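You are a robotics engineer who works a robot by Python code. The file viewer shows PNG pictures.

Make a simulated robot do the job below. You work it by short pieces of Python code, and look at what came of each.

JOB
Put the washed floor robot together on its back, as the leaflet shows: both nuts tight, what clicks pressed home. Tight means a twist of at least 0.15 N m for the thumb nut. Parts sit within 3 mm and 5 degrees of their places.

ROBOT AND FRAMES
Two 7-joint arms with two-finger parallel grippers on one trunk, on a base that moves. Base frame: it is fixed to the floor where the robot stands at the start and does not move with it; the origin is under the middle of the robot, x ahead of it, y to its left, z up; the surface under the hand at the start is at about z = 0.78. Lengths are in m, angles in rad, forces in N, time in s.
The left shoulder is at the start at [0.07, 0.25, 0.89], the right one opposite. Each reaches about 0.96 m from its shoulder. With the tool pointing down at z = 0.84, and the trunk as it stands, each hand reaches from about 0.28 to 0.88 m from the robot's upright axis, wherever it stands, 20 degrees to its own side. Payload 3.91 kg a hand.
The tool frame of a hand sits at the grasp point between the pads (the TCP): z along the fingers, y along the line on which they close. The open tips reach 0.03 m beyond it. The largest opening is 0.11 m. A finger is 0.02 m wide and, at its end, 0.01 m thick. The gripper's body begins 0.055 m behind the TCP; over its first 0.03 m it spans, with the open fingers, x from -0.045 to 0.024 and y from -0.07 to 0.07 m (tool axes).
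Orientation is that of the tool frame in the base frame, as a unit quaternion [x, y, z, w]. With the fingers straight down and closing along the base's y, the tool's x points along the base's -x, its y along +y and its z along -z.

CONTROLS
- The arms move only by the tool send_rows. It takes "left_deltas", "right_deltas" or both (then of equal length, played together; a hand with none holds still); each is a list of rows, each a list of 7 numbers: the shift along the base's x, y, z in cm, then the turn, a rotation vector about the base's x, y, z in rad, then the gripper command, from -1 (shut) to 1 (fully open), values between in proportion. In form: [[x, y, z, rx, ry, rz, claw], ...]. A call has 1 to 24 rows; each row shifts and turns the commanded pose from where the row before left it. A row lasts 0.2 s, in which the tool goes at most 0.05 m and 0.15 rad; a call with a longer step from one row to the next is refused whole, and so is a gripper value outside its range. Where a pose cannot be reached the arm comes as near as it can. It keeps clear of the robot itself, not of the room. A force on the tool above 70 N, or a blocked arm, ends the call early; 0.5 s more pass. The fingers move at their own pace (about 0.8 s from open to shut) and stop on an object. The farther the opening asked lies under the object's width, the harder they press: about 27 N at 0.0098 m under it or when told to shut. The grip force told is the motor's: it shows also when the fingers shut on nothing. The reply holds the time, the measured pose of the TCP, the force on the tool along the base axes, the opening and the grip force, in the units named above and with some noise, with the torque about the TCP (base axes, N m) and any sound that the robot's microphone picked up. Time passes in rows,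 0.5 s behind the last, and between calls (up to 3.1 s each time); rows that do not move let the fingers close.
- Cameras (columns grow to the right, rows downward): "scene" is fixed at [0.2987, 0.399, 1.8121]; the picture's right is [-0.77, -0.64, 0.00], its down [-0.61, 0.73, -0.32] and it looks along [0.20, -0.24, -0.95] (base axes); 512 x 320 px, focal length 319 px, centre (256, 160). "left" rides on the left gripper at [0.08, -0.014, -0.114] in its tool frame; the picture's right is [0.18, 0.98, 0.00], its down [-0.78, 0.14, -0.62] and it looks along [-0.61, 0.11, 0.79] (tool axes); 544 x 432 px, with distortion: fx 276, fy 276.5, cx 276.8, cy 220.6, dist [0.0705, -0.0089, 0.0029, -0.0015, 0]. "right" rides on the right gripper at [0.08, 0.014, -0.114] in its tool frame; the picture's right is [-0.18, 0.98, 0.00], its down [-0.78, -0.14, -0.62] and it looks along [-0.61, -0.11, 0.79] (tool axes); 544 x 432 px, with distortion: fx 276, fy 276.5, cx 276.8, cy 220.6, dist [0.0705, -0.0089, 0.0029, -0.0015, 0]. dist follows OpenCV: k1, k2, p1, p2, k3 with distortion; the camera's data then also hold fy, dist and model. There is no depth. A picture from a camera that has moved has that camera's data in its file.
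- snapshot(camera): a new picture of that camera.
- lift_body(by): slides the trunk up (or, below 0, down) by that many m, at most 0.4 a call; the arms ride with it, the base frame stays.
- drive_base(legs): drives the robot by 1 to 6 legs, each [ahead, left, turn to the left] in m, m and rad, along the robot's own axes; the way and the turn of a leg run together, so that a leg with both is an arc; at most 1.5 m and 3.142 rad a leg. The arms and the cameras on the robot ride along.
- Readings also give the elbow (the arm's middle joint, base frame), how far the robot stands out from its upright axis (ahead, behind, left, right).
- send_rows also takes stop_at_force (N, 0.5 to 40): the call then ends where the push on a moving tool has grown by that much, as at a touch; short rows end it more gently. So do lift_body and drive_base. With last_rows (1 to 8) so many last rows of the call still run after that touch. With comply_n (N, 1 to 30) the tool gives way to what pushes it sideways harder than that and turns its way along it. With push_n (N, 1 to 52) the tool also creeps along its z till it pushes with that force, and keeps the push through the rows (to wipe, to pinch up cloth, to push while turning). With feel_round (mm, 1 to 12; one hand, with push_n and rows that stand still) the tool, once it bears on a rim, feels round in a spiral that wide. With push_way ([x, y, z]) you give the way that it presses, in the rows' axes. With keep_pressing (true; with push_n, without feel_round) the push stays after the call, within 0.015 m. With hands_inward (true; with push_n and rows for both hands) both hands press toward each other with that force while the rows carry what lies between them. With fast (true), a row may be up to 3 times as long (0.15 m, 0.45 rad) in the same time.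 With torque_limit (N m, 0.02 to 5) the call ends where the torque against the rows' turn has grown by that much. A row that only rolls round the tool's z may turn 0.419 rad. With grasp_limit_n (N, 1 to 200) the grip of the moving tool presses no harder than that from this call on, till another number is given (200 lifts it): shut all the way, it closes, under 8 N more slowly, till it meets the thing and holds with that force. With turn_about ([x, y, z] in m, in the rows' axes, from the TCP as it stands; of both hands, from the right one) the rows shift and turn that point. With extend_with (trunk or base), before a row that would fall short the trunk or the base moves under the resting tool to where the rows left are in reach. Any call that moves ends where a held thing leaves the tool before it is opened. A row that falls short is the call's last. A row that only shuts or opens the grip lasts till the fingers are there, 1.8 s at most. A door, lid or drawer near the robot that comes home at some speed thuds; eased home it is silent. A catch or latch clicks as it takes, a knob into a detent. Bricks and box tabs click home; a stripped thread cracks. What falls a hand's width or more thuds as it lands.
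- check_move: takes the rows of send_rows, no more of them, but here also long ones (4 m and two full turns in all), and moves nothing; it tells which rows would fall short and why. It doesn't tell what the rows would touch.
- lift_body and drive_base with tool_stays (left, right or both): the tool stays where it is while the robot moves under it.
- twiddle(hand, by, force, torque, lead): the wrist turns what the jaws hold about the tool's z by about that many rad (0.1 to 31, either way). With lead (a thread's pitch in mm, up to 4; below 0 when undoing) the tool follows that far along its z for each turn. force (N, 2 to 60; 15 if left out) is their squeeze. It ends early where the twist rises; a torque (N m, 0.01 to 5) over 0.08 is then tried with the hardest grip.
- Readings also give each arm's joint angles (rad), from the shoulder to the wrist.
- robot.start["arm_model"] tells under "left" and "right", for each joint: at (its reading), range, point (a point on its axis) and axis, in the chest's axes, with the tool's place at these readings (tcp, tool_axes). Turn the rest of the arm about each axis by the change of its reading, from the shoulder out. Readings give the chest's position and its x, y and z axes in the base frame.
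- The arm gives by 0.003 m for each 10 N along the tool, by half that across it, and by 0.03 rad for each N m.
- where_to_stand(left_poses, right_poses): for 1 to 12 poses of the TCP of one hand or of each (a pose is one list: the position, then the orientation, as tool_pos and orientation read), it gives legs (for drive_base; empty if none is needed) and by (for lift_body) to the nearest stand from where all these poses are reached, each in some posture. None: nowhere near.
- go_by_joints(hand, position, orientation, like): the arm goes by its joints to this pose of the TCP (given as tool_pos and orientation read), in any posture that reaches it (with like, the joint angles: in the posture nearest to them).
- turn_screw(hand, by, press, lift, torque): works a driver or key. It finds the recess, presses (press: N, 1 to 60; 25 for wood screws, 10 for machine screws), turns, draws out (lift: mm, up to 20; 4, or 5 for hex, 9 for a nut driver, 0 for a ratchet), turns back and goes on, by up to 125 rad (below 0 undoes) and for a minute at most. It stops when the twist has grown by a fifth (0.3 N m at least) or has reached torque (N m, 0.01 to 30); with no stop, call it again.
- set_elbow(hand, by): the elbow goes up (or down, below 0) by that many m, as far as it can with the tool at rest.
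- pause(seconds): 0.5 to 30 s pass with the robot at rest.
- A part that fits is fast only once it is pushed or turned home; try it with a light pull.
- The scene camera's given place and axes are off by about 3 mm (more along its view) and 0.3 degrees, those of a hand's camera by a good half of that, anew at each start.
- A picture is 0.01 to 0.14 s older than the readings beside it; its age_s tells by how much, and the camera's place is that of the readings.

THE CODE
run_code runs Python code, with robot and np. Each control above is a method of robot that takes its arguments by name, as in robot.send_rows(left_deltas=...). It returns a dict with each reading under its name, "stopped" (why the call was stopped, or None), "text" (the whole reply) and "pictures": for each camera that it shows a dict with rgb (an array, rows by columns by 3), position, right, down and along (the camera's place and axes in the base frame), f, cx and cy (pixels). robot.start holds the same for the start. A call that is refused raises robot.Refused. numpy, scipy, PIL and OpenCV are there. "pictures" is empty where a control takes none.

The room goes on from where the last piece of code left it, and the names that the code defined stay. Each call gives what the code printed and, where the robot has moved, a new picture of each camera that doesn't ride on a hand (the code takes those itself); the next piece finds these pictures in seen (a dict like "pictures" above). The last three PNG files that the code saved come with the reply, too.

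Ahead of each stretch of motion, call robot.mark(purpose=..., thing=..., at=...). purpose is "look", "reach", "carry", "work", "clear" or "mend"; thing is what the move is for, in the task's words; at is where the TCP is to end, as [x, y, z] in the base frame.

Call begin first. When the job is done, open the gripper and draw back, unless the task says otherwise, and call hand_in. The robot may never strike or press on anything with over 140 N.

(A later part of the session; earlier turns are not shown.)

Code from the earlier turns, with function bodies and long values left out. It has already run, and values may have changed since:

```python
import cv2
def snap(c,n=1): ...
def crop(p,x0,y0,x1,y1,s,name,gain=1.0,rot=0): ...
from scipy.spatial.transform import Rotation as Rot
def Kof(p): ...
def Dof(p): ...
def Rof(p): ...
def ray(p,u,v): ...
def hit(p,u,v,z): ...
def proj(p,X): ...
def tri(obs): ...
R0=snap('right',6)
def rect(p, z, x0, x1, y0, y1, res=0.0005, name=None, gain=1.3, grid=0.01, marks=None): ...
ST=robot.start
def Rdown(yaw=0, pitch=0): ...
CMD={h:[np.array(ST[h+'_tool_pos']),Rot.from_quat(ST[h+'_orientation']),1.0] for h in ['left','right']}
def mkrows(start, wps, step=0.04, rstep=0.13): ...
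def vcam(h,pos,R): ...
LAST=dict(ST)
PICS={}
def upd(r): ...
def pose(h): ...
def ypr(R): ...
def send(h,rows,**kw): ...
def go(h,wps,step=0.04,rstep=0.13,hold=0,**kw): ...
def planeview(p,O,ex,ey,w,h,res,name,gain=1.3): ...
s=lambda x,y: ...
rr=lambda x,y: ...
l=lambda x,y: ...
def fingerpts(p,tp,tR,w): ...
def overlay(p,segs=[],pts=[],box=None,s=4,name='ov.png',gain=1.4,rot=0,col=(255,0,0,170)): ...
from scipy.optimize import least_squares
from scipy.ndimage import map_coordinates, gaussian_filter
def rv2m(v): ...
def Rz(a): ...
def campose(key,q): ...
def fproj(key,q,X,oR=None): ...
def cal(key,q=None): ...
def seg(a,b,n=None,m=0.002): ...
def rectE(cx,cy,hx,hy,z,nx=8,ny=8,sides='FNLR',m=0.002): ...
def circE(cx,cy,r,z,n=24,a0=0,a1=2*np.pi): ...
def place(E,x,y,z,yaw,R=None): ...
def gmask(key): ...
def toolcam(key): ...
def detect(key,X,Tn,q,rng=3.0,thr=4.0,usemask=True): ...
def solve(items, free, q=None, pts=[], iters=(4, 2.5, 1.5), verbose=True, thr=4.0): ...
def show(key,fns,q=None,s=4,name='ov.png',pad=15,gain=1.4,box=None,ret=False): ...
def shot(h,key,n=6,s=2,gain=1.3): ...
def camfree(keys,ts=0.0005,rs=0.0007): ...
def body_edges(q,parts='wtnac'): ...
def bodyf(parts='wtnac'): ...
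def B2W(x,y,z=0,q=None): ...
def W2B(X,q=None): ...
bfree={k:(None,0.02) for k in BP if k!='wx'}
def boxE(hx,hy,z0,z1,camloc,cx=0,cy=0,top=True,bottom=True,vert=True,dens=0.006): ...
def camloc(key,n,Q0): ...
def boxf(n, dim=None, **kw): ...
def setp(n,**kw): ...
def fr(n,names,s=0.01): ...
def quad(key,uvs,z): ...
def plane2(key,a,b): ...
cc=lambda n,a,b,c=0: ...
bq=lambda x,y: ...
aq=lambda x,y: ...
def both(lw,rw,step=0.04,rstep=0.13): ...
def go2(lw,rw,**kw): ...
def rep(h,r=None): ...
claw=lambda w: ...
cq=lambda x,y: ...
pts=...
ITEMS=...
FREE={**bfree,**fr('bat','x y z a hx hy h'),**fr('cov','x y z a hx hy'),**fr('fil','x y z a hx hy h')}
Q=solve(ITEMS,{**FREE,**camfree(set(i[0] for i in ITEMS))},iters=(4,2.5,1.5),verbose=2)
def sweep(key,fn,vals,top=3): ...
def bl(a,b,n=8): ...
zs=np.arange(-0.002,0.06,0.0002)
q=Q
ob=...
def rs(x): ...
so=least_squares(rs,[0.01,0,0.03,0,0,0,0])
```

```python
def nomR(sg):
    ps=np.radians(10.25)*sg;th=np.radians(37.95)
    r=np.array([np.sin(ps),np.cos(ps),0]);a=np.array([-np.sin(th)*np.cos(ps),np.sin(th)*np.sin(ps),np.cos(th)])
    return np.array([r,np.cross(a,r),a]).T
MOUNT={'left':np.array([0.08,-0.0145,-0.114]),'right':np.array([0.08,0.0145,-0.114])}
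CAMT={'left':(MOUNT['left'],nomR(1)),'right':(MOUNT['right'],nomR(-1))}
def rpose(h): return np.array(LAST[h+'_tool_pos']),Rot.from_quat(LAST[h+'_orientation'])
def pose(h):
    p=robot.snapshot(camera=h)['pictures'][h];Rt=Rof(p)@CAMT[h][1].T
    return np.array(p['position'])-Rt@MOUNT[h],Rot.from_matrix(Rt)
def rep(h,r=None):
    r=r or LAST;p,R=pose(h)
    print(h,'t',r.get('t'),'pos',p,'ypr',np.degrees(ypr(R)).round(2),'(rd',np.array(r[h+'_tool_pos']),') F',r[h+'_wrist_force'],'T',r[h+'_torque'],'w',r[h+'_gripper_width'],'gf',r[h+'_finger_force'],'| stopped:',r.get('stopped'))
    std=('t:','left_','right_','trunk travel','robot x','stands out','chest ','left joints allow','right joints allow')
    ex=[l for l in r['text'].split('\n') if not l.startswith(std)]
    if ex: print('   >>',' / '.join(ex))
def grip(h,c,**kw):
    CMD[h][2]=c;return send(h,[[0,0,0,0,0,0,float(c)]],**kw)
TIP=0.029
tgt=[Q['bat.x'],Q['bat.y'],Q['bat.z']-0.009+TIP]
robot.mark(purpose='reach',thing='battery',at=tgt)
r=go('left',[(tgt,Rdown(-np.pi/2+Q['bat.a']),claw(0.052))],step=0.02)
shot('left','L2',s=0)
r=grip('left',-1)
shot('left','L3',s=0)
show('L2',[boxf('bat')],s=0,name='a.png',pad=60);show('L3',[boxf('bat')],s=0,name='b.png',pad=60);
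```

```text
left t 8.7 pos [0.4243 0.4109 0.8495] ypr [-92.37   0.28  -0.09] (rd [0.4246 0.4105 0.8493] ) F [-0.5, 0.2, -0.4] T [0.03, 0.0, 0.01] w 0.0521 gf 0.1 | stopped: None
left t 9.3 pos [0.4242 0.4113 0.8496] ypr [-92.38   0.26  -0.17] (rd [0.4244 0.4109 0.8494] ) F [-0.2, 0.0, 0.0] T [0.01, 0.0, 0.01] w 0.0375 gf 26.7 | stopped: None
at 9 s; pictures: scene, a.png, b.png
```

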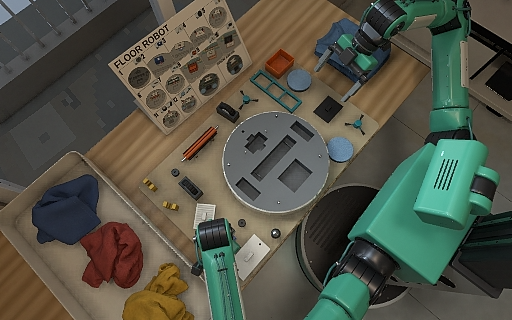

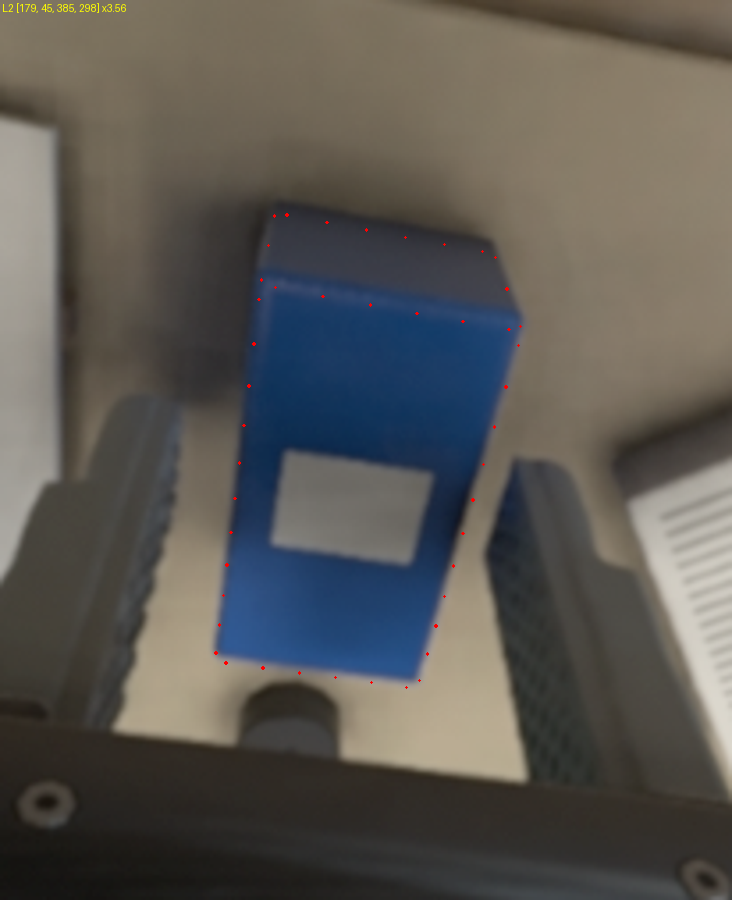

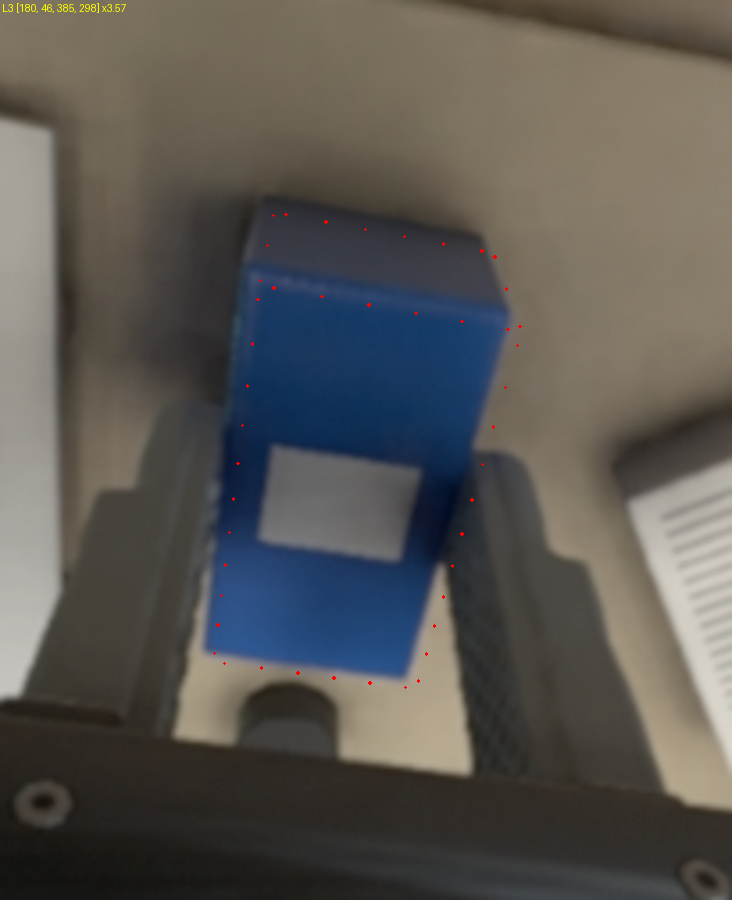

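```python
from scipy.spatial.transform import Slerp
def path(p0,R0,c0,vias,R1=None,c1=None,rad=0.035,step=0.04,rstep=0.14,rspan=(0.1,0.85),cspan=(0.2,0.8),ease=True,n=None):
    P=[np.array(p0,float)]+[np.array(v,float) for v in vias];pts=[P[0]]
    for i in range(1,len(P)-1):
        a,b,c=P[i-1],P[i],P[i+1];la,lc=np.linalg.norm(a-b),np.linalg.norm(c-b)
        ra=min(rad,la*0.5);rc=min(rad,lc*0.5);A_=b+(a-b)/la*ra;C_=b+(c-b)/lc*rc
        for t in np.linspace(0,1,12): pts.append((1-t)**2*A_+2*t*(1-t)*b+t*t*C_)
    pts.append(P[-1]);pts=np.array(pts);s=np.r_[0,np.cumsum(np.linalg.norm(np.diff(pts,axis=0),axis=1))];L=s[-1]
    R1=R0 if R1 is None else R1;c1=c0 if c1 is None else c1
    rv=R1 if isinstance(R1,np.ndarray) else (R1*R0.inv()).as_rotvec()
    for m in ([n] if n else range(1,80)):
        t=np.linspace(0,1,m+1);u=(0.55*t+0.45*(3*t*t-2*t**3)) if ease else t
        X=np.stack([np.interp(u*L,s,pts[:,j]) for j in range(3)],1)
        f=np.clip((t-rspan[0])/(rspan[1]-rspan[0]),0,1);g=np.clip((t-cspan[0])/(cspan[1]-cspan[0]),0,1)
        if np.linalg.norm(np.diff(X,axis=0),axis=1).max()<=step and np.diff(f).max()*np.linalg.norm(rv)<=rstep: break
    rows=np.c_[np.diff(X,axis=0)*100,np.diff(f)[:,None]*rv,c0+(c1-c0)*g[1:]]
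    return rows.tolist(),[P[-1],Rot.from_rotvec(rv)*R0,c1]
def fly(h,vias,R1=None,c1=None,check=False,send_kw={},**kw):
    p,R=pose(h);rows,end=path(p,R,CMD[h][2],vias,R1,c1,**kw)
    if check:
        print(len(rows),robot.check_move(**{h+'_deltas':rows[:24]})['text']);return
    for i in range(0,len(rows),24):
        r=robot.send_rows(**{h+'_deltas':rows[i:i+24]},**send_kw);upd(r)
        if r['stopped']: break
    rep(h,r);CMD[h]=end;return r
Q=solve([('L2',boxf('bat'))],{f'L2.t{i}':(0,0.002) for i in range(3)},iters=(4,2),verbose=2)
p,R=pose('left');W=B2W(Q['ax'],0)
tgt=[W[0],W[1]+0.001,Q['bz']+0.056+0.008]
robot.mark(purpose='carry',thing='battery',at=tgt)
r=fly('left',[[p[0],p[1],0.965],[W[0],W[1]+0.001,0.965],tgt],Rdown(-np.pi/2+Q['ba']))
shot('left','L4');shot('right','R3');shot('scene','S3',s=0);
```

```text
L2:44/0.25
L2.t0=0.0005(0.1), L2.t1=-0.0022(0.2), L2.t2=-0.0008(0.4)
left t 13.1 pos [0.5377 0.1353 0.9621] ypr [-92.4    0.3    0.01] (rd [0.5368 0.1365 0.963 ] ) F [-0.5, 0.0, -1.3] T [0.02, 0.03, 0.04] w 0.0375 gf 26.7 | stopped: None
   >> left hand out of reach, approached as far as the arm can: row 13 (row 13: joint 2 at its end (1 is at the shoulder); short by 0.018 m and 0.0 rad)
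at 13 s; pictures: scene, L4.png, R3.png
```

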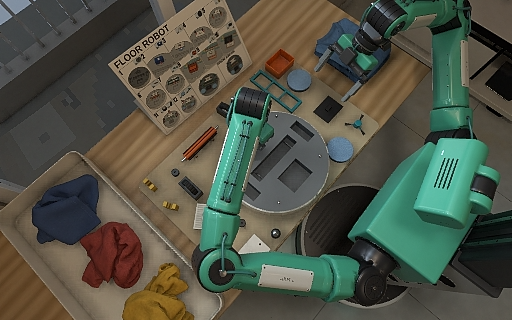

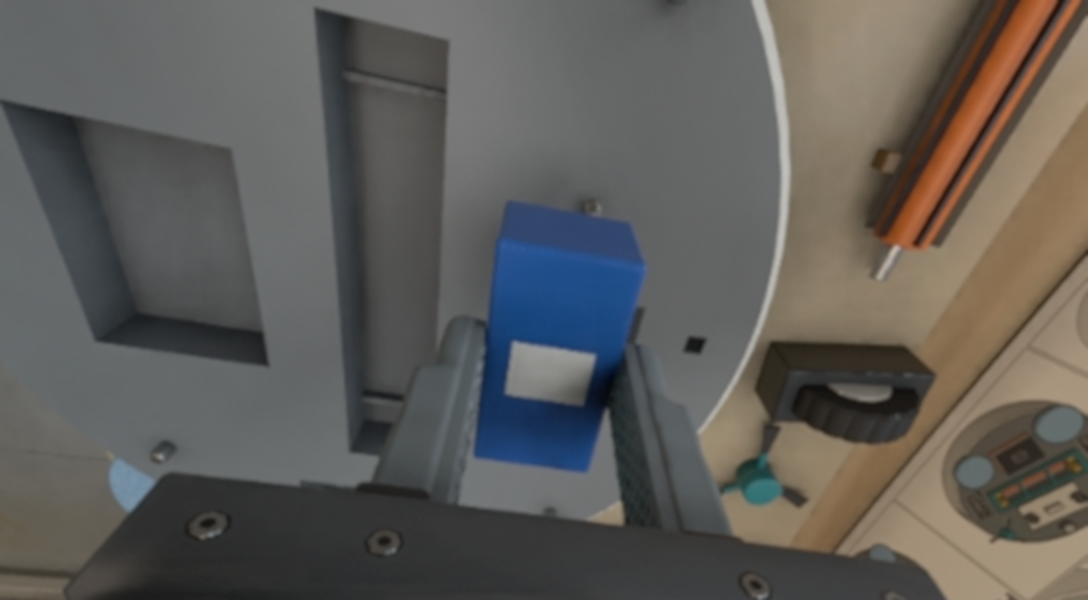

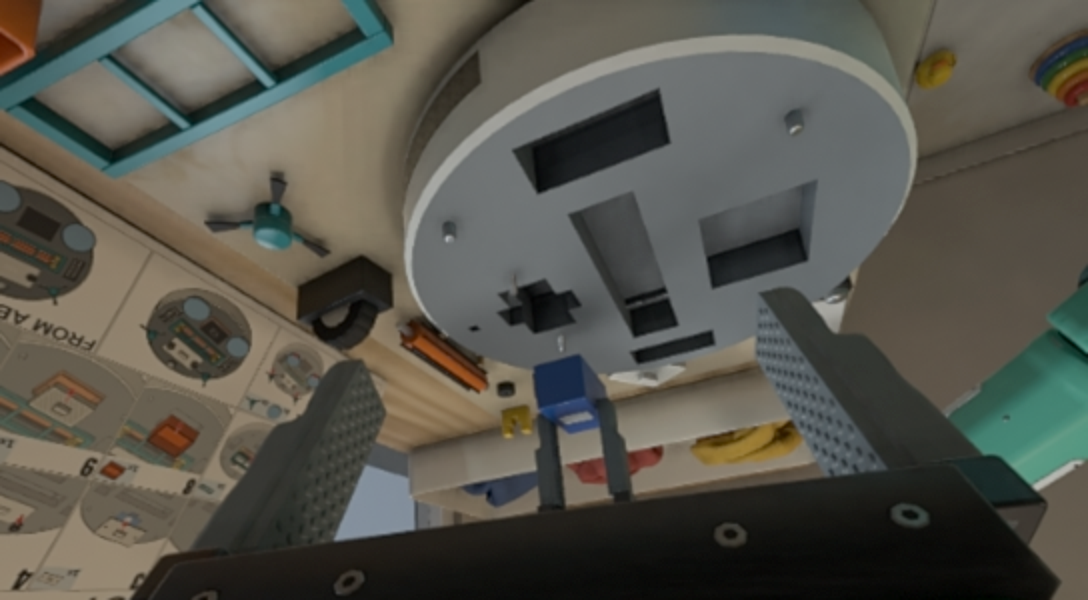

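```python
print(LAST['text'])
p,R=pose('left')
rows,_=path(p,R,-1,[[tgt[0],tgt[1],0.955],tgt],Rdown(-np.pi/2+Q['ba']),step=0.02)
print(robot.check_move(left_deltas=rows)['text'])
AM=ST['arm_model']
def fk(h,qj,full=False):
    m=AM[h];Rr=np.eye(3);t=np.zeros(3);P=[]
    for a,pt,ax,q in zip(m['at'],m['point'],m['axis'],qj):
        pt=np.array(pt);P.append(Rr@pt+t);ax=np.array(ax);Ri=rv2m(ax/np.linalg.norm(ax)*(q-a));t=t+Rr@(pt-Ri@pt);Rr=Rr@Ri
    tcp=Rr@np.array(m['tcp'])+t;Rt=Rr@np.array(m['tool_axes']).T
    return (tcp,Rt,np.array(P)) if full else (tcp,Rt)
for h in['left','right']:
    a,b,Pj=fk(h,LAST[h+'_joint angles'],True);print(a+LAST['chest position'],Pj[3]+LAST['chest position'])
def ik(h,pos,R,q0,chest,elbow_z=None,wreg=0.02):
    rg=np.array(AM[h]['range']);Rm=R.as_matrix()
    def f(q):
        a,b,Pj=fk(h,q,True);o=[*(a+chest-pos)*100,*Rot.from_matrix(b@Rm.T).as_rotvec()*20,*(q-q0)*wreg]
        if elbow_z is not None:o.append((Pj[3,2]+chest[2]-elbow_z)*10)
        return o
    so=least_squares(f,np.clip(q0,rg[:,0]+1e-3,rg[:,1]-1e-3),bounds=(rg[:,0],rg[:,1]));a,b,Pj=fk(h,so.x,True)
    return so.x,np.linalg.norm(a+chest-pos),Pj[3]+chest,np.minimum(so.x-rg[:,0],rg[:,1]-so.x).min()
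for dz in[0,0.1,0.2,0.3]:
    ch=np.array(LAST['chest position'])+[0,0,dz]
    for ez in[1.0,1.1,1.2]:
        for pos in[[0.547,0.06,0.90],[0.47,0.03,0.91]]:
            qj,er,el,mg=ik('left',np.array(pos),Rdown(-np.pi/2),np.array(LAST['left_joint angles']),ch,ez);print(dz,ez,pos,qj.round(2),round(er,4),el.round(2),round(mg,2))
```

```text
t: 13.1
left_tool_pos: [0.5368, 0.1365, 0.963]
left_orientation: [0.722, 0.692, 0.001, -0.002]
left_wrist_force: [-0.5, 0.0, -1.3]
left_torque: [0.02, 0.03, 0.04]
left_gripper_width: 0.0375
left_finger_force: 26.7
left_joint angles: [-1.075, 2.555, 1.6, 1.677, 2.019, -1.822, -0.461]
left_elbow: [0.3723, 0.4549, 1.0553]
left hand out of reach, approached as far as the arm can: row 13 (row 13: joint 2 at its end (1 is at the shoulder); short by 0.018 m and 0.0 rad)
right_tool_pos: [0.4532, -0.1251, 1.0393]
right_orientation: [-0.582, 0.757, 0.181, 0.235]
right_wrist_force: [0.3, 0.4, 0.8]
right_torque: [0.02, 0.02, 0.0]
right_gripper_width: 0.1098
right_finger_force: 0.1
right_joint angles: [2.037, 0.85, -1.253, 1.948, 2.166, -1.429, -0.017]
right_elbow: [0.3153, -0.5365, 1.0206]
left joints allow a turn about the tool's z of: [2.443, -3.491]
trunk travel left (down, up): [-0.325, 0.615]
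robot x, y, heading: [0.0045, 0.0005, 0.001]
stands out: [0.595, 0.29, 0.525, 0.617]
chest position: [0.0038, 0.0003, 0.8918]
chest axes: [[1.0, 0.0, -0.0038], [0.0, 1.0, 0.0002], [0.0038, -0.0002, 1.0]]
left hand would fall short: row 1, 2 (row 1: joint 2 at its end (1 is at the shoulder); short by 0.011 m and 0.0 rad; another posture of the arm reaches the last pose; with extend_with the robot looks for a place from which the rows are in reach)
[0.5351 0.1356 0.9673] [0.3735 0.4533 1.0581]
[ 0.4507 -0.1262  1.0436] [ 0.3169 -0.5393  1.0227]
0 1.0 [0.547, 0.06, 0.9] [-1.15  2.57  1.54  1.79  1.95 -1.55 -0.34] 0.0284 [0.39 0.45 1.03] 0.0
0 1.0 [0.47, 0.03, 0.91] [-1.1   2.57  1.58  1.96  2.03 -1.51 -0.16] 0.0323 [0.38 0.45 1.05] 0.0
0 1.1 [0.547, 0.06, 0.9] [-1.15  2.57  1.54  1.79  1.95 -1.55 -0.34] 0.0284 [0.39 0.45 1.03] 0.0
0 1.1 [0.47, 0.03, 0.91] [-1.08  2.57  1.56  1.96  2.04 -1.49 -0.17] 0.0323 [0.38 0.45 1.06] 0.0
0 1.2 [0.547, 0.06, 0.9] [-1.14  2.57  1.52  1.79  1.97 -1.54 -0.34] 0.0286 [0.39 0.45 1.04] 0.0
0 1.2 [0.47, 0.03, 0.91] [-1.06  2.57  1.53  1.96  2.06 -1.48 -0.18] 0.0324 [0.37 0.45 1.06] 0.0
0.1 1.0 [0.547, 0.06, 0.9] [-1.15  2.57  1.31  1.88  1.89 -1.32 -0.33] 0.028 [0.39 0.45 1.13] 0.0
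0.1 1.0 [0.47, 0.03, 0.91] [-1.15  2.57  1.4   2.05  1.91 -1.32 -0.14] 0.0312 [0.39 0.45 1.13] 0.0
0.1 1.1 [0.547, 0.06, 0.9] [-1.15  2.57  1.31  1.88  1.89 -1.32 -0.33] 0.028 [0.39 0.45 1.13] 0.0
0.1 1.1 [0.47, 0.03, 0.91] [-1.15  2.57  1.4   2.05  1.91 -1.32 -0.14] 0.0312 [0.39 0.45 1.13] 0.0
0.1 1.2 [0.547, 0.06, 0.9] [-1.15  2.57  1.31  1.88  1.89 -1.32 -0.33] 0.028 [0.39 0.45 1.13] 0.0
0.1 1.2 [0.47, 0.03, 0.91] [-1.15  2.57  1.4   2.05  1.91 -1.32 -0.14] 0.0312 [0.39 0.45 1.13] 0.0
0.2 1.0 [0.547, 0.06, 0.9] [-1.15  2.57  1.08  1.95  1.81 -1.04 -0.32] 0.0422 [0.39 0.45 1.23] 0.0
0.2 1.0 [0.47, 0.03, 0.91] [-1.15  2.57  1.15  2.13  1.78 -1.06 -0.13] 0.0442 [0.39 0.45 1.23] 0.0
0.2 1.1 [0.547, 0.06, 0.9] [-1.15  2.57  1.08  1.95  1.81 -1.04 -0.32] 0.0422 [0.39 0.45 1.23] 0.0
0.2 1.1 [0.47, 0.03, 0.91] [-1.15  2.57  1.15  2.13  1.78 -1.06 -0.13] 0.0442 [0.39 0.45 1.23] 0.0
0.2 1.2 [0.547, 0.06, 0.9] [-1.15  2.57  1.08  1.95  1.81 -1.04 -0.32] 0.0422 [0.39 0.45 1.23] 0.0
0.2 1.2 [0.47, 0.03, 0.91] [-1.15  2.57  1.15  2.13  1.78 -1.06 -0.13] 0.0442 [0.39 0.45 1.23] 0.0
0.3 1.0 [0.547, 0.06, 0.9] [-1.15  2.57  0.85  2.01  1.7  -0.75 -0.3 ] 0.0752 [0.39 0.45 1.32] 0.0
0.3 1.0 [0.47, 0.03, 0.91] [-1.15  2.57  0.9   2.16  1.63 -0.78 -0.11] 0.0756 [0.39 0.45 1.32] 0.0
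0.3 1.1 [0.547, 0.06, 0.9] [-1.15  2.57  0.85  2.01  1.7  -0.75 -0.3 ] 0.0752 [0.39 0.45 1.32] 0.0
0.3 1.1 [0.47, 0.03, 0.91] [-1.15  2.57  0.9   2.16  1.63 -0.78 -0.11] 0.0756 [0.39 0.45 1.32] 0.0
0.3 1.2 [0.547, 0.06, 0.9] [-1.15  2.57  0.85  2.01  1.7  -0.75 -0.3 ] 0.0753 [0.39 0.45 1.32] 0.0
0.3 1.2 [0.47, 0.03, 0.91] [-1.15  2.57  0.9   2.16  1.63 -0.78 -0.11] 0.0756 [0.39 0.45 1.32] 0.0
at 13 s; pictures: scene
```

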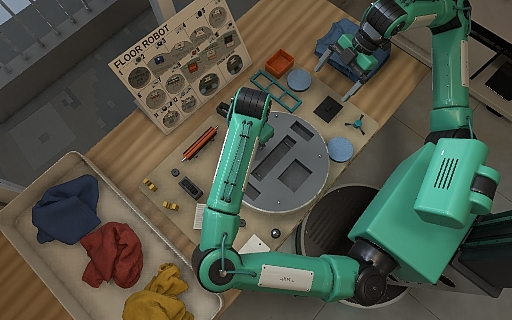

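```python
T_L=[([0.548,0.11,0.885],-90),([0.546,0.06,0.89],-90),([0.546,0.06,0.95],-90),([0.69,0.345,0.825],-90),([0.725,0.425,0.85],0),([0.725,0.425,0.93],0),([0.469,0.032,0.89],0),([0.469,0.032,0.95],0),([0.70,0.21,0.84],-90),([0.70,0.21,0.95],-90),([0.606,0.107,0.89],-90),([0.606,0.107,0.95],-90),([0.34,0.39,0.835],-90),([0.32,0.29,0.84],-90)]
T_R=[([0.63,-0.11,0.83],0),([0.472,0.112,0.90],90),([0.70,-0.21,0.85],0),([0.385,0.116,0.9],0),([0.70,0.06,0.85],0),([0.56,0.22,0.9],0),([0.37,0.217,0.9],0)]
for sh in[0.10,0.125,0.15]:
    ch=np.array(LAST['chest position'])+[0,-sh,0];print('shift',sh)
    for h,TT in(('left',T_L),('right',T_R)):
        o=[]
        for pos,yw in TT:
            qj,er,el,mg=ik(h,np.array(pos),Rdown(np.radians(yw)),np.array(LAST[h+'_joint angles']),ch,wreg=0.005)
            d=np.array(pos)+[0,0,0.19]-ch-[0.068,0.2485*(1 if h=='left' else -1),0];D=np.linalg.norm(d)
            off=np.degrees(np.arccos(np.clip((0.401**2+D*D-0.365**2)/(2*0.401*D),-1,1)));an=np.degrees(np.arccos(d[1]/D))
            o.append(f'{er*1000:.0f}mm/D{D:.2f}'+(f'/m{57-(an-off):.0f}' if h=='left' else ''))
        print(h,o)
```

```text
shift 0.1
left ['0mm/D0.51/m8', '0mm/D0.52/m2', '0mm/D0.54/m-0', '0mm/D0.66/m13', '0mm/D0.72/m7', '0mm/D0.75/m2', '0mm/D0.45/m2', '0mm/D0.48/m1', '0mm/D0.65/m3', '0mm/D0.68/m-2', '0mm/D0.57/m3', '0mm/D0.59/m0', '0mm/D0.38/m61', '0mm/D0.32/m53']
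right ['0mm/D0.62', '0mm/D0.64', '0mm/D0.66', '0mm/D0.59', '0mm/D0.76', '32mm/D0.77', '12mm/D0.67']
shift 0.125
left ['0mm/D0.51/m11', '0mm/D0.51/m5', '0mm/D0.54/m3', '0mm/D0.67/m14', '0mm/D0.73/m7', '0mm/D0.75/m-0', '0mm/D0.45/m6', '0mm/D0.48/m4', '0mm/D0.65/m5', '0mm/D0.68/m0', '0mm/D0.57/m5', '0mm/D0.59/m3', '0mm/D0.40/m63', '0mm/D0.33/m56']
right ['0mm/D0.63', '0mm/D0.66', '0mm/D0.67', '0mm/D0.61', '9mm/D0.78', '44mm/D0.79', '26mm/D0.69']
shift 0.15
left ['0mm/D0.51/m14', '0mm/D0.51/m8', '0mm/D0.54/m6', '0mm/D0.68/m15', '0mm/D0.75/m6', '0mm/D0.76/m-5', '0mm/D0.44/m9', '0mm/D0.47/m7', '0mm/D0.65/m7', '0mm/D0.68/m2', '0mm/D0.57/m8', '0mm/D0.59/m5', '0mm/D0.42/m64', '0mm/D0.34/m59']
right ['0mm/D0.64', '0mm/D0.68', '0mm/D0.67', '0mm/D0.63', '18mm/D0.79', '56mm/D0.81', '39mm/D0.71']
at 13 s; pictures: none, as the robot has not moved
```

```python
for th,sh in[(-0.2,0),(-0.27,0),(-0.33,0),(-0.2,0.04)]:
    ch=np.array(LAST['chest position']);print('turn',th,sh)
    for h,TT in(('left',T_L),('right',T_R)):
        o=[]
        for pos,yw in TT:
            pp=Rz(-th)@(np.array(pos)+[0,sh,0])
            qj,er,el,mg=ik(h,pp,Rdown(np.radians(yw)-th),np.array(LAST[h+'_joint angles']),ch,wreg=0.005)
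            d=pp+[0,0,0.19]-ch-[0.068,0.2485*(1 if h=='left' else -1),0];D=np.linalg.norm(d)
            off=np.degrees(np.arccos(np.clip((0.401**2+D*D-0.365**2)/(2*0.401*D),-1,1)));an=np.degrees(np.arccos(d[1]/D))
            o.append(f'{er*1000:.0f}mm/D{D:.2f}'+(f'/m{57-(an-off):.0f}' if h=='left' else ''))
        print(h,o)
crop(PICS['S3'],270,100,512,320,5,'a.png',1.8)
```

```text
turn -0.2 0
left ['0mm/D0.48/m11', '0mm/D0.50/m4', '0mm/D0.52/m2', '0mm/D0.59/m26', '0mm/D0.65/m25', '0mm/D0.68/m21', '0mm/D0.44/m2', '0mm/D0.47/m0', '0mm/D0.60/m13', '0mm/D0.63/m8', '0mm/D0.54/m7', '0mm/D0.56/m5', '2mm/D0.30/m69', '17mm/D0.25/m54']
right ['0mm/D0.64', '0mm/D0.62', '0mm/D0.70', '0mm/D0.56', '4mm/D0.76', '26mm/D0.75', '0mm/D0.62']
turn -0.27 0
left ['0mm/D0.46/m17', '0mm/D0.48/m10', '0mm/D0.51/m8', '0mm/D0.58/m33', '0mm/D0.64/m32', '0mm/D0.66/m28', '0mm/D0.43/m7', '0mm/D0.46/m5', '0mm/D0.58/m19', '0mm/D0.62/m15', '0mm/D0.52/m13', '0mm/D0.54/m11', '8mm/D0.30/m75', '24mm/D0.24/m60']
right ['0mm/D0.66', '0mm/D0.63', '0mm/D0.71', '0mm/D0.57', '18mm/D0.78', '41mm/D0.76', '10mm/D0.63']
turn -0.33 0
left ['0mm/D0.45/m21', '0mm/D0.47/m14', '0mm/D0.49/m12', '0mm/D0.57/m38', '0mm/D0.63/m37', '0mm/D0.66/m33', '0mm/D0.41/m11', '0mm/D0.44/m9', '0mm/D0.57/m25', '0mm/D0.60/m20', '0mm/D0.51/m18', '0mm/D0.53/m16', '12mm/D0.29/m80', '28mm/D0.23/m65']
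right ['0mm/D0.67', '0mm/D0.64', '0mm/D0.73', '0mm/D0.58', '30mm/D0.79', '54mm/D0.77', '20mm/D0.64']
turn -0.2 0.04
left ['0mm/D0.47/m16', '0mm/D0.48/m10', '0mm/D0.51/m8', '0mm/D0.60/m29', '0mm/D0.67/m27', '0mm/D0.69/m22', '0mm/D0.43/m8', '0mm/D0.46/m6', '0mm/D0.60/m17', '0mm/D0.63/m12', '0mm/D0.53/m12', '0mm/D0.55/m10', '6mm/D0.33/m74', '9mm/D0.26/m61']
right ['0mm/D0.65', '0mm/D0.64', '0mm/D0.70', '0mm/D0.59', '17mm/D0.78', '45mm/D0.77', '18mm/D0.65']
at 13 s; pictures: a.png
```

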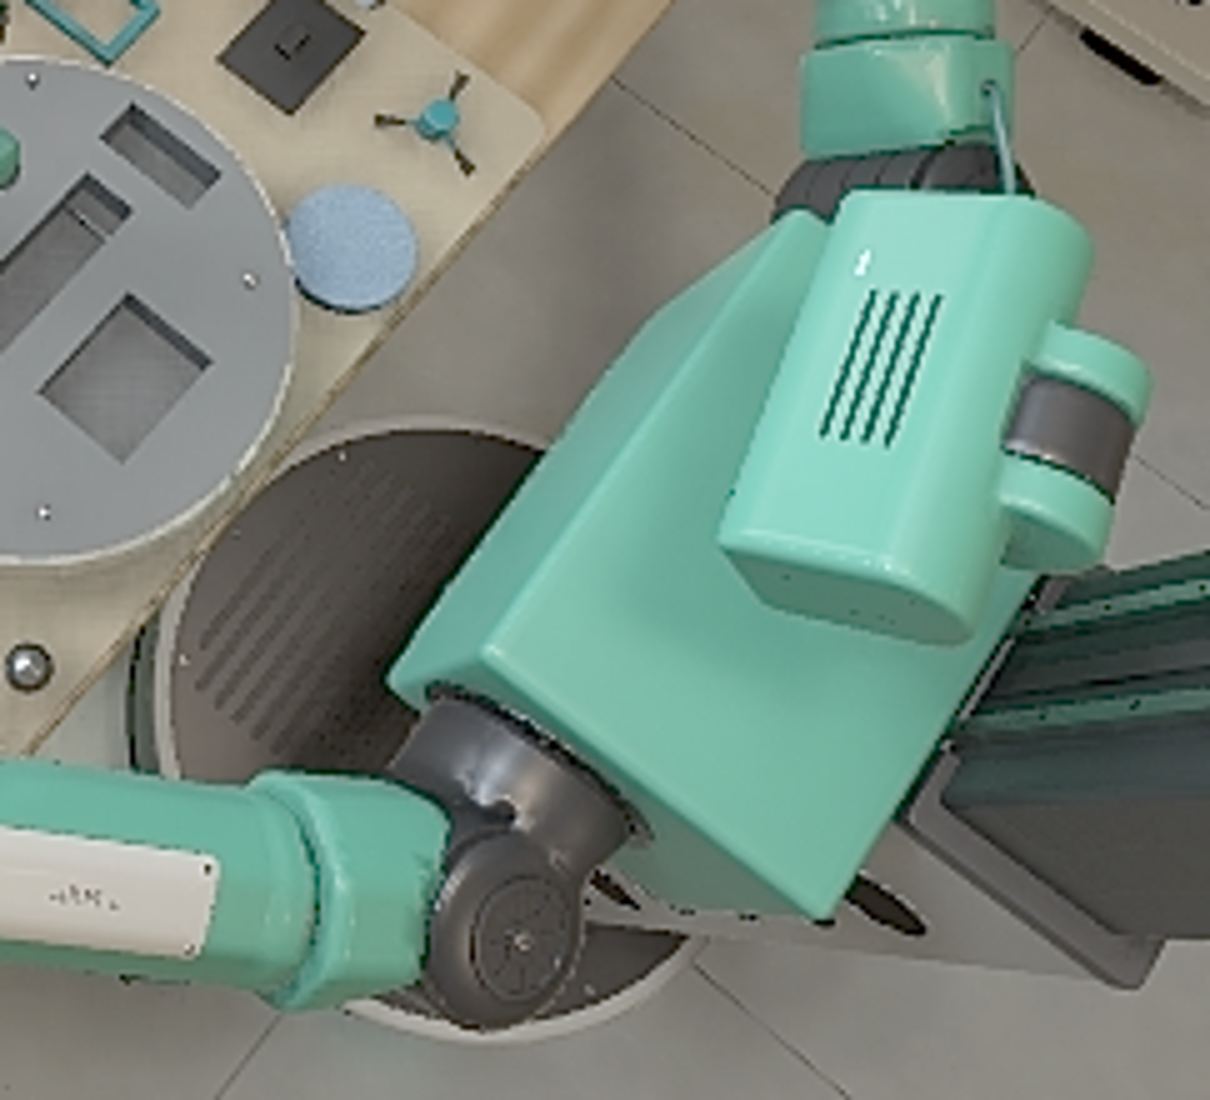

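```python
for th,sh in[(-0.08,0.10),(-0.06,0.115)]:
    ch=np.array(LAST['chest position']);print('turn',th,sh)
    for h,TT in(('left',T_L),('right',T_R)):
        o=[]
        for pos,yw in TT:
            pp=Rz(-th)@(np.array(pos)+[0,sh,0])
            qj,er,el,mg=ik(h,pp,Rdown(np.radians(yw)-th),np.array(LAST[h+'_joint angles']),ch,wreg=0.005)
            d=pp+[0,0,0.19]-ch-[0.068,0.2485*(1 if h=='left' else -1),0];D=np.linalg.norm(d)
            off=np.degrees(np.arccos(np.clip((0.401**2+D*D-0.365**2)/(2*0.401*D),-1,1)));an=np.degrees(np.arccos(d[1]/D))
            o.append(f'{er*1000:.0f}mm/D{D:.2f}'+(f'/m{57-(an-off):.0f}' if h=='left' else ''))
        print(h,o)
lp=[[*p,*Rdown(np.radians(y)).as_quat()] for p,y in T_L[:12]]
print(robot.where_to_stand(left_poses=lp)['text'])
```

```text
turn -0.08 0.1
left ['0mm/D0.49/m14', '0mm/D0.50/m8', '0mm/D0.52/m6', '0mm/D0.64/m21', '0mm/D0.71/m16', '0mm/D0.73/m11', '0mm/D0.44/m8', '0mm/D0.47/m6', '0mm/D0.63/m11', '0mm/D0.66/m6', '0mm/D0.55/m9', '0mm/D0.57/m7', '2mm/D0.38/m68', '0mm/D0.31/m60']
right ['0mm/D0.64', '0mm/D0.66', '0mm/D0.68', '0mm/D0.61', '15mm/D0.78', '49mm/D0.79', '28mm/D0.68']
turn -0.06 0.115
left ['0mm/D0.50/m14', '0mm/D0.50/m8', '0mm/D0.53/m6', '0mm/D0.65/m20', '0mm/D0.72/m14', '0mm/D0.74/m8', '0mm/D0.44/m9', '0mm/D0.47/m7', '0mm/D0.63/m10', '0mm/D0.67/m5', '0mm/D0.55/m9', '0mm/D0.58/m7', '1mm/D0.39/m67', '0mm/D0.32/m60']
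right ['0mm/D0.64', '0mm/D0.66', '0mm/D0.68', '0mm/D0.62', '16mm/D0.79', '52mm/D0.80', '32mm/D0.69']
legs: [[0.075, 0.0, 0.0]]
by: 0.1
at 13 s; pictures: scene
```

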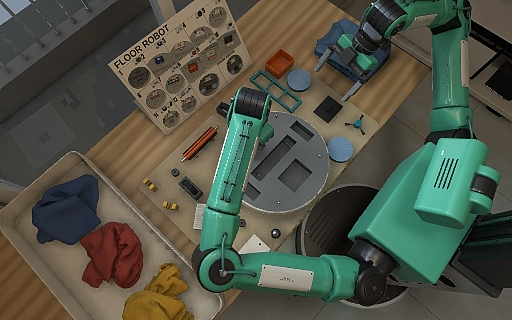

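```python
robot.mark(purpose='carry',thing='battery',at=tgt)
r=robot.drive_base(legs=[[0.0,-0.115,-0.06]],tool_stays='both');upd(r);print(r['text'])
rep('left');rep('right')
p,R=pose('left')
rows,_=path(p,R,-1,[[tgt[0],tgt[1],0.955],tgt],Rdown(-np.pi/2+Q['ba']),step=0.02)
print(robot.check_move(left_deltas=rows)['text'])
shot('left','L5');shot('right','R4');
```

```text
t: 16.2
left_tool_pos: [0.5373, 0.1365, 0.963]
left_orientation: [0.724, 0.69, -0.001, 0.0]
left_wrist_force: [0.8, 0.3, -2.2]
left_torque: [0.01, -0.01, -0.02]
left_gripper_width: 0.0375
left_finger_force: 26.8
left_joint angles: [-1.042, 2.246, 1.574, 1.752, 1.986, -1.909, -0.628]
left_elbow: [0.3286, 0.4152, 1.0258]
right_tool_pos: [0.4529, -0.1251, 1.0393]
right_orientation: [-0.58, 0.758, 0.18, 0.237]
right_wrist_force: [0.2, 0.0, -0.2]
right_torque: [-0.02, -0.03, 0.04]
right_gripper_width: 0.1098
right_finger_force: 0.1
right_joint angles: [2.068, 0.517, -1.311, 1.834, 2.084, -1.306, 0.105]
right_elbow: [0.3493, -0.5698, 1.0657]
trunk travel left (down, up): [-0.325, 0.615]
robot x, y, heading: [-0.0047, -0.116, -0.061]
stands out: [0.581, 0.29, 0.624, 0.504]
chest position: [-0.0009, -0.1132, 0.8902]
chest axes: [[0.998, -0.0626, -0.0038], [0.0626, 0.998, -0.001], [0.0038, 0.0008, 1.0]]
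left t 16.2 pos [0.5382 0.1349 0.9634] ypr [-92.85  -0.16  -0.08] (rd [0.5373 0.1365 0.963 ] ) F [0.8, 0.3, -2.2] T [0.01, -0.01, -0.02] w 0.0375 gf 26.8 | stopped: None
right t 16.2 pos [ 0.4536 -0.1247  1.0405] ypr [ 74.82 -34.72  -0.07] (rd [ 0.4529 -0.1251  1.0393] ) F [0.2, 0.0, -0.2] T [-0.02, -0.03, 0.04] w 0.1098 gf 0.1 | stopped: None
every row is in reach
at 16 s; pictures: scene, L5.png, R4.png
```

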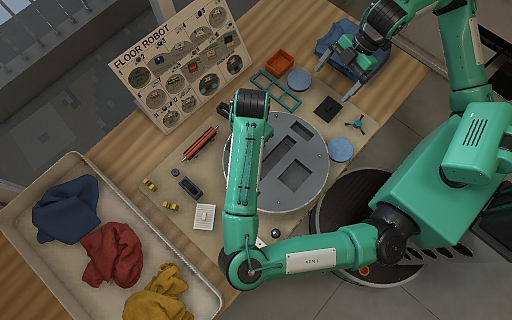

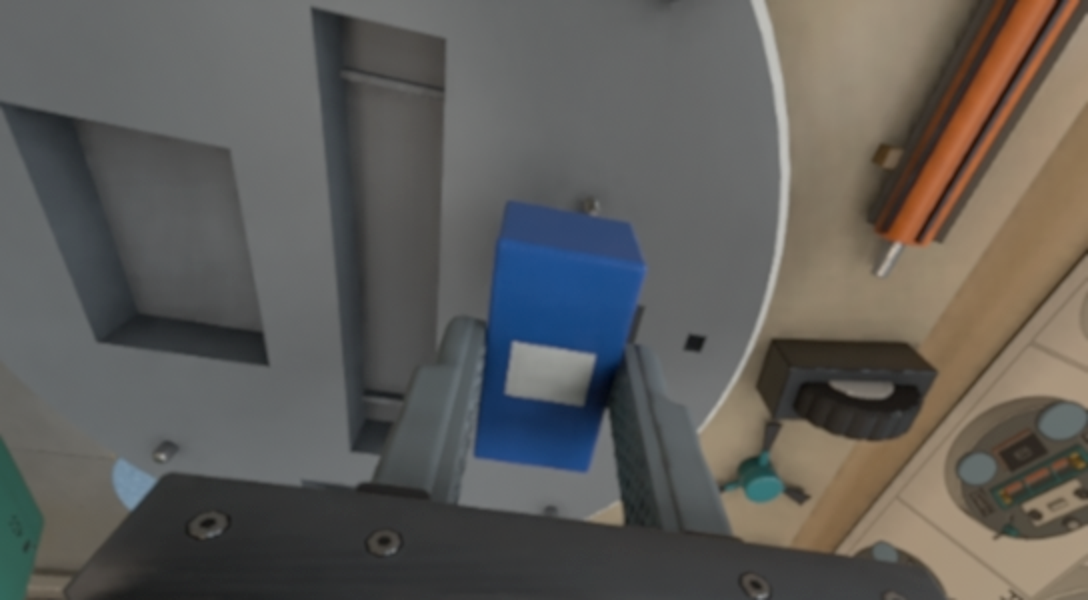

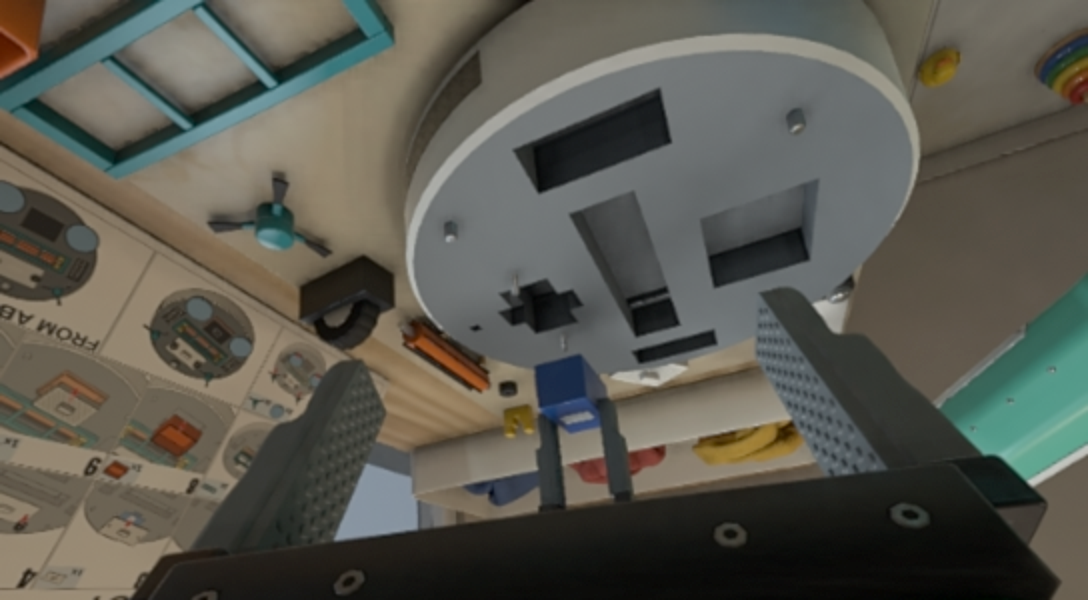

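```python
lib3=r'''
_detect0=detect
def detect(key,X,Tn,q,rng=3.0,thr=4.0,usemask=True):
    if isinstance(usemask,(list,tuple)):
        ok,uv,n=_detect0(key,X,Tn,q,rng,thr,True);p=PICS[key];m=np.zeros(p['rgb'].shape[:2],np.uint8)
        for Hh in usemask:
            u=fproj(key,q,np.array(Hh));u=u[u[:,0]>-900]
            if len(u)>2: cv2.fillConvexPoly(m,cv2.convexHull(np.int32(u)),1)
        m=cv2.dilate(m,np.ones((7,7),np.uint8));u0=fproj(key,q,X)
        ok&=m[np.clip(u0[:,1].astype(int),0,m.shape[0]-1),np.clip(u0[:,0].astype(int),0,m.shape[1]-1)]==0
        return ok,uv,n
    return _detect0(key,X,Tn,q,rng,thr,usemask)
def hull(c,hx,hy,z0,z1,a=0): return np.array([[sx*hx,sy*hy,z] for sx in(-1,1) for sy in(-1,1) for z in(z0,z1)])@Rz(a).T+c
def handhulls(h):
    tp,tR=pose(h);w=LAST[h+'_gripper_width'];o=[]
    for sy in(-1,1): o.append(tp+tR.apply([[sx*0.011,sy*(w/2+t),z] for sx in(-1,1) for t in(0,0.016) for z in(-0.056,0.03)]))
    o.append(tp+tR.apply([[x,sy*0.07,z] for x in(-0.045,0.03) for sy in(-1,1) for z in(-0.055,-0.2)]))
    return o
def shotfree(keys,ts=0.0015,rs=0.002):
    f={}
    for k in keys:
        for i in range(3): f[f'{k}.t{i}']=(0,ts);f[f'{k}.r{i}']=(0,rs)
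    return f
def offs(k):
    tp,tR=toolcam(k);print(k,'fit off mm',np.array([Q[f'{k}.t{i}'] for i in range(3)]).round(4)*1000,'rot mrad',np.array([Q[f'{k}.r{i}'] for i in range(3)]).round(4)*1000,'rd-cam',((PICS[k]['rd'][0]-tp)*1000).round(1) if 'rd' in PICS[k] else '',((PICS[k]['rd'][1]*Rot.from_matrix(tR).inv()).as_rotvec()*1000).round(1) if 'rd' in PICS[k] else '')
_shot0=shot
def shot(h,key,n=6,s=2,gain=1.3):
    p=_shot0(h,key,n,s,gain)
    if h!='scene': p['rd']=rpose(h)
    return p
'''
exec(lib3)
PICS['L5']['rd']=rpose('left');PICS['R4']['rd']=rpose('right')
PICS['L4']['rd']=(np.array([0.5368,0.1365,0.963]),Rot.from_quat([0.722,0.692,0.001,-0.002]))
PICS['R3']['rd']=(np.array([0.4532,-0.1251,1.0393]),Rot.from_quat([-0.582,0.757,0.181,0.235]))
p,R=pose('left')
setp('b2',x=p[0],y=p[1]-0.001,z=p[2]-0.021,a=ypr(R)[0]+np.pi/2)
hb=[hull([Q['b2.x'],Q['b2.y'],Q['b2.z']],0.02,0.036,-0.036,0)]
it=[(k,bodyf('tnc'),hb) for k in['L4','L5']]+[(k,bodyf(),hb) for k in['R3','R4']]
Q=solve(it,shotfree(['L4','L5','R3','R4']),iters=(4,2,1.5))
for k in['L4','L5','R3','R4']: offs(k)
Q=solve([(k,boxf('b2','bat')) for k in['L5']],fr('b2','x y z a'),iters=(4,2,1.5));print(np.array([Q['b2.x'],Q['b2.y'],Q['b2.z']])-p)
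Q=solve([(k,boxf('b2','bat')) for k in['L5','R4']],fr('b2','x y z a'),iters=(2,1.5));print(np.array([Q['b2.x'],Q['b2.y'],Q['b2.z']])-p)
show('L5',[boxf('b2','bat'),bodyf('tnc')],s=0,name='a.png');show('R4',[boxf('b2','bat'),bodyf('a')],s=0,name='b.png');
```

```text
L4:77/0.13 L5:76/0.12 R3:200/0.12 R4:200/0.12

L4 fit off mm [-0.4 -0.7  0.2] rot mrad [-0.8  0.3 -1.3] rd-cam [-0.9  1.2  0.9] [-1.   1.8 -0.6]
L5 fit off mm [-0.5 -0.3 -1.2] rot mrad [ 0.3 -0.1  0. ] rd-cam [-0.9  1.6 -0.4] [ 1.4 -0.1  1.6]
R3 fit off mm [-0.9  0.8 -0.2] rot mrad [-0.1  1.6 -0.7] rd-cam [-1.4  0.2 -1.3] [-1.2  2.8 -0.6]
R4 fit off mm [-0.   0.2 -0.2] rot mrad [-1.3  0.4  0.8] rd-cam [-0.7 -0.4 -1.2] [-1.7 -0.7  0.5]
L5:33/0.24
b2.x=0.5374(0.1), b2.y=0.1354(0.2), b2.z=0.9427(0.4), b2.a=-0.0529(4.3)
[-0.0009  0.0005 -0.0208]
L5:33/0.36 R4:52/0.22
b2.x=0.5376(0.1), b2.y=0.1351(0.1), b2.z=0.9421(0.2), b2.a=-0.0473(4.1)
[-0.0006  0.0002 -0.0213]
at 16 s; pictures: a.png, b.png
```

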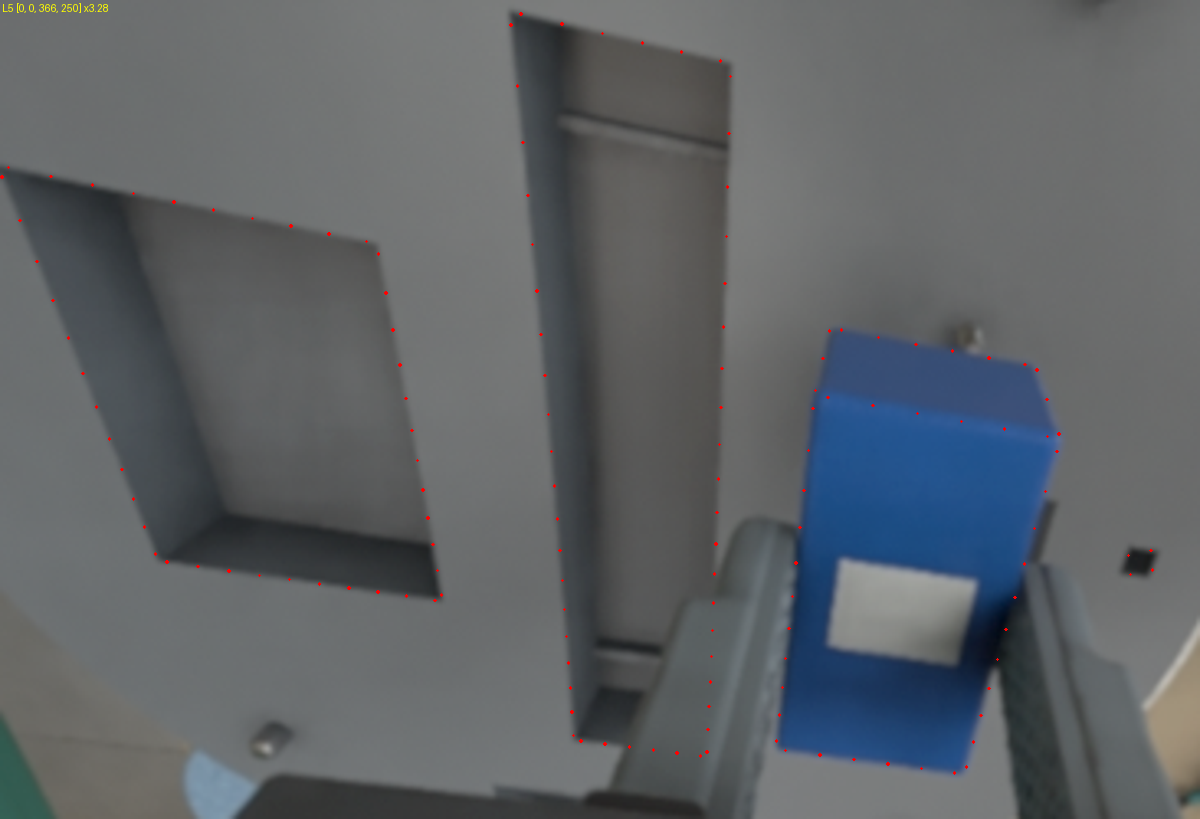

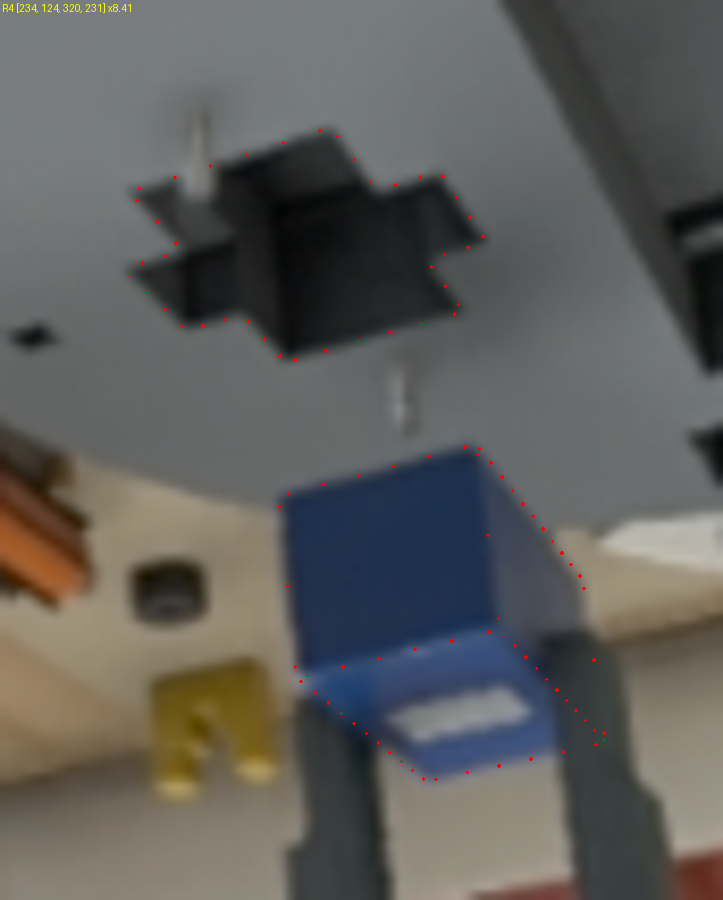

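```python
def hold(h,n):
    # remember part n in the frame of the tool
    p,R=pose(h);HELD[h]=(n,R.inv().apply(np.array([Q[n+'.x'],Q[n+'.y'],Q[n+'.z']])-p),Q[n+'.a']-ypr(R)[0])
def predict(h):
    n,o,da=HELD[h];p,R=pose(h);c=p+R.apply(o);setp(n,x=c[0],y=c[1],z=c[2],a=ypr(R)[0]+da);return c
def aim(h,c,a):
    n,o,da=HELD[h];R=Rdown(a-da);return np.array(c)-R.apply(o),R
def err(n,c,a):
    d=np.array([Q[n+'.x'],Q[n+'.y'],Q[n+'.z']])-c;print('ERR mm',(d*1000).round(2),'deg',round(np.degrees(Q[n+'.a']-a),2));return d,Q[n+'.a']-a
HELD={}
hold('left','b2')
goal=B2W(Q['ax'],0,0.039)
tp,tR=aim('left',goal,Q['ba'])
robot.mark(purpose='carry',thing='battery',at=tp.tolist())
r=fly('left',[tp+[0,0,0.03],tp],tR,step=0.02)
shot('left','L6',s=0);shot('right','R5',s=0)
c=predict('left');hb=[hull(c,0.02,0.036,-0.036,0)]+handhulls('left')
Q=solve([('L6',bodyf('tnc'),hb[:1]),('R5',bodyf(),hb)],shotfree(['L6','R5']),iters=(4,2,1.5));offs('L6');offs('R5')
Q=solve([('L6',boxf('b2','bat')),('R5',boxf('b2','bat'),hb[1:])],fr('b2','x y z a'),iters=(3,2,1.5))
err('b2',goal,Q['ba'])
show('L6',[boxf('b2','bat'),bodyf('tac')],s=0,name='a.png');show('R5',[boxf('b2','bat'),bodyf('a')],s=0,name='b.png');
```

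```text
left t 18.0 pos [0.5508 0.1091 0.9167] ypr [-92.35  -0.    -0.16] (rd [0.5501 0.1083 0.9151] ) F [-0.7, -0.3, -0.9] T [0.02, -0.02, 0.01] w 0.0375 gf 27.1 | stopped: None
L6:51/0.13 R5:166/0.12

L6 fit off mm [-1.5 -1.6 -0.8] rot mrad [-0.1 -0.2  0.3] rd-cam [-0.7 -0.8 -1.6] [-0.  -0.   1.4]
R5 fit off mm [-0.2  0.2 -0.2] rot mrad [-1.3  0.3  0.9] rd-cam [-0.9 -0.5 -1.2] [-0.7 -2.1  0.2]
L6:33/0.54 R5:24/0.12
b2.x=0.5490(0.1), b2.y=0.1083(0.1), b2.z=0.8954(0.3), b2.a=-0.0394(4.2)
ERR mm [ 1.05 -1.2   0.57] deg 0.06
at 18 s; pictures: scene, a.png, b.png
```

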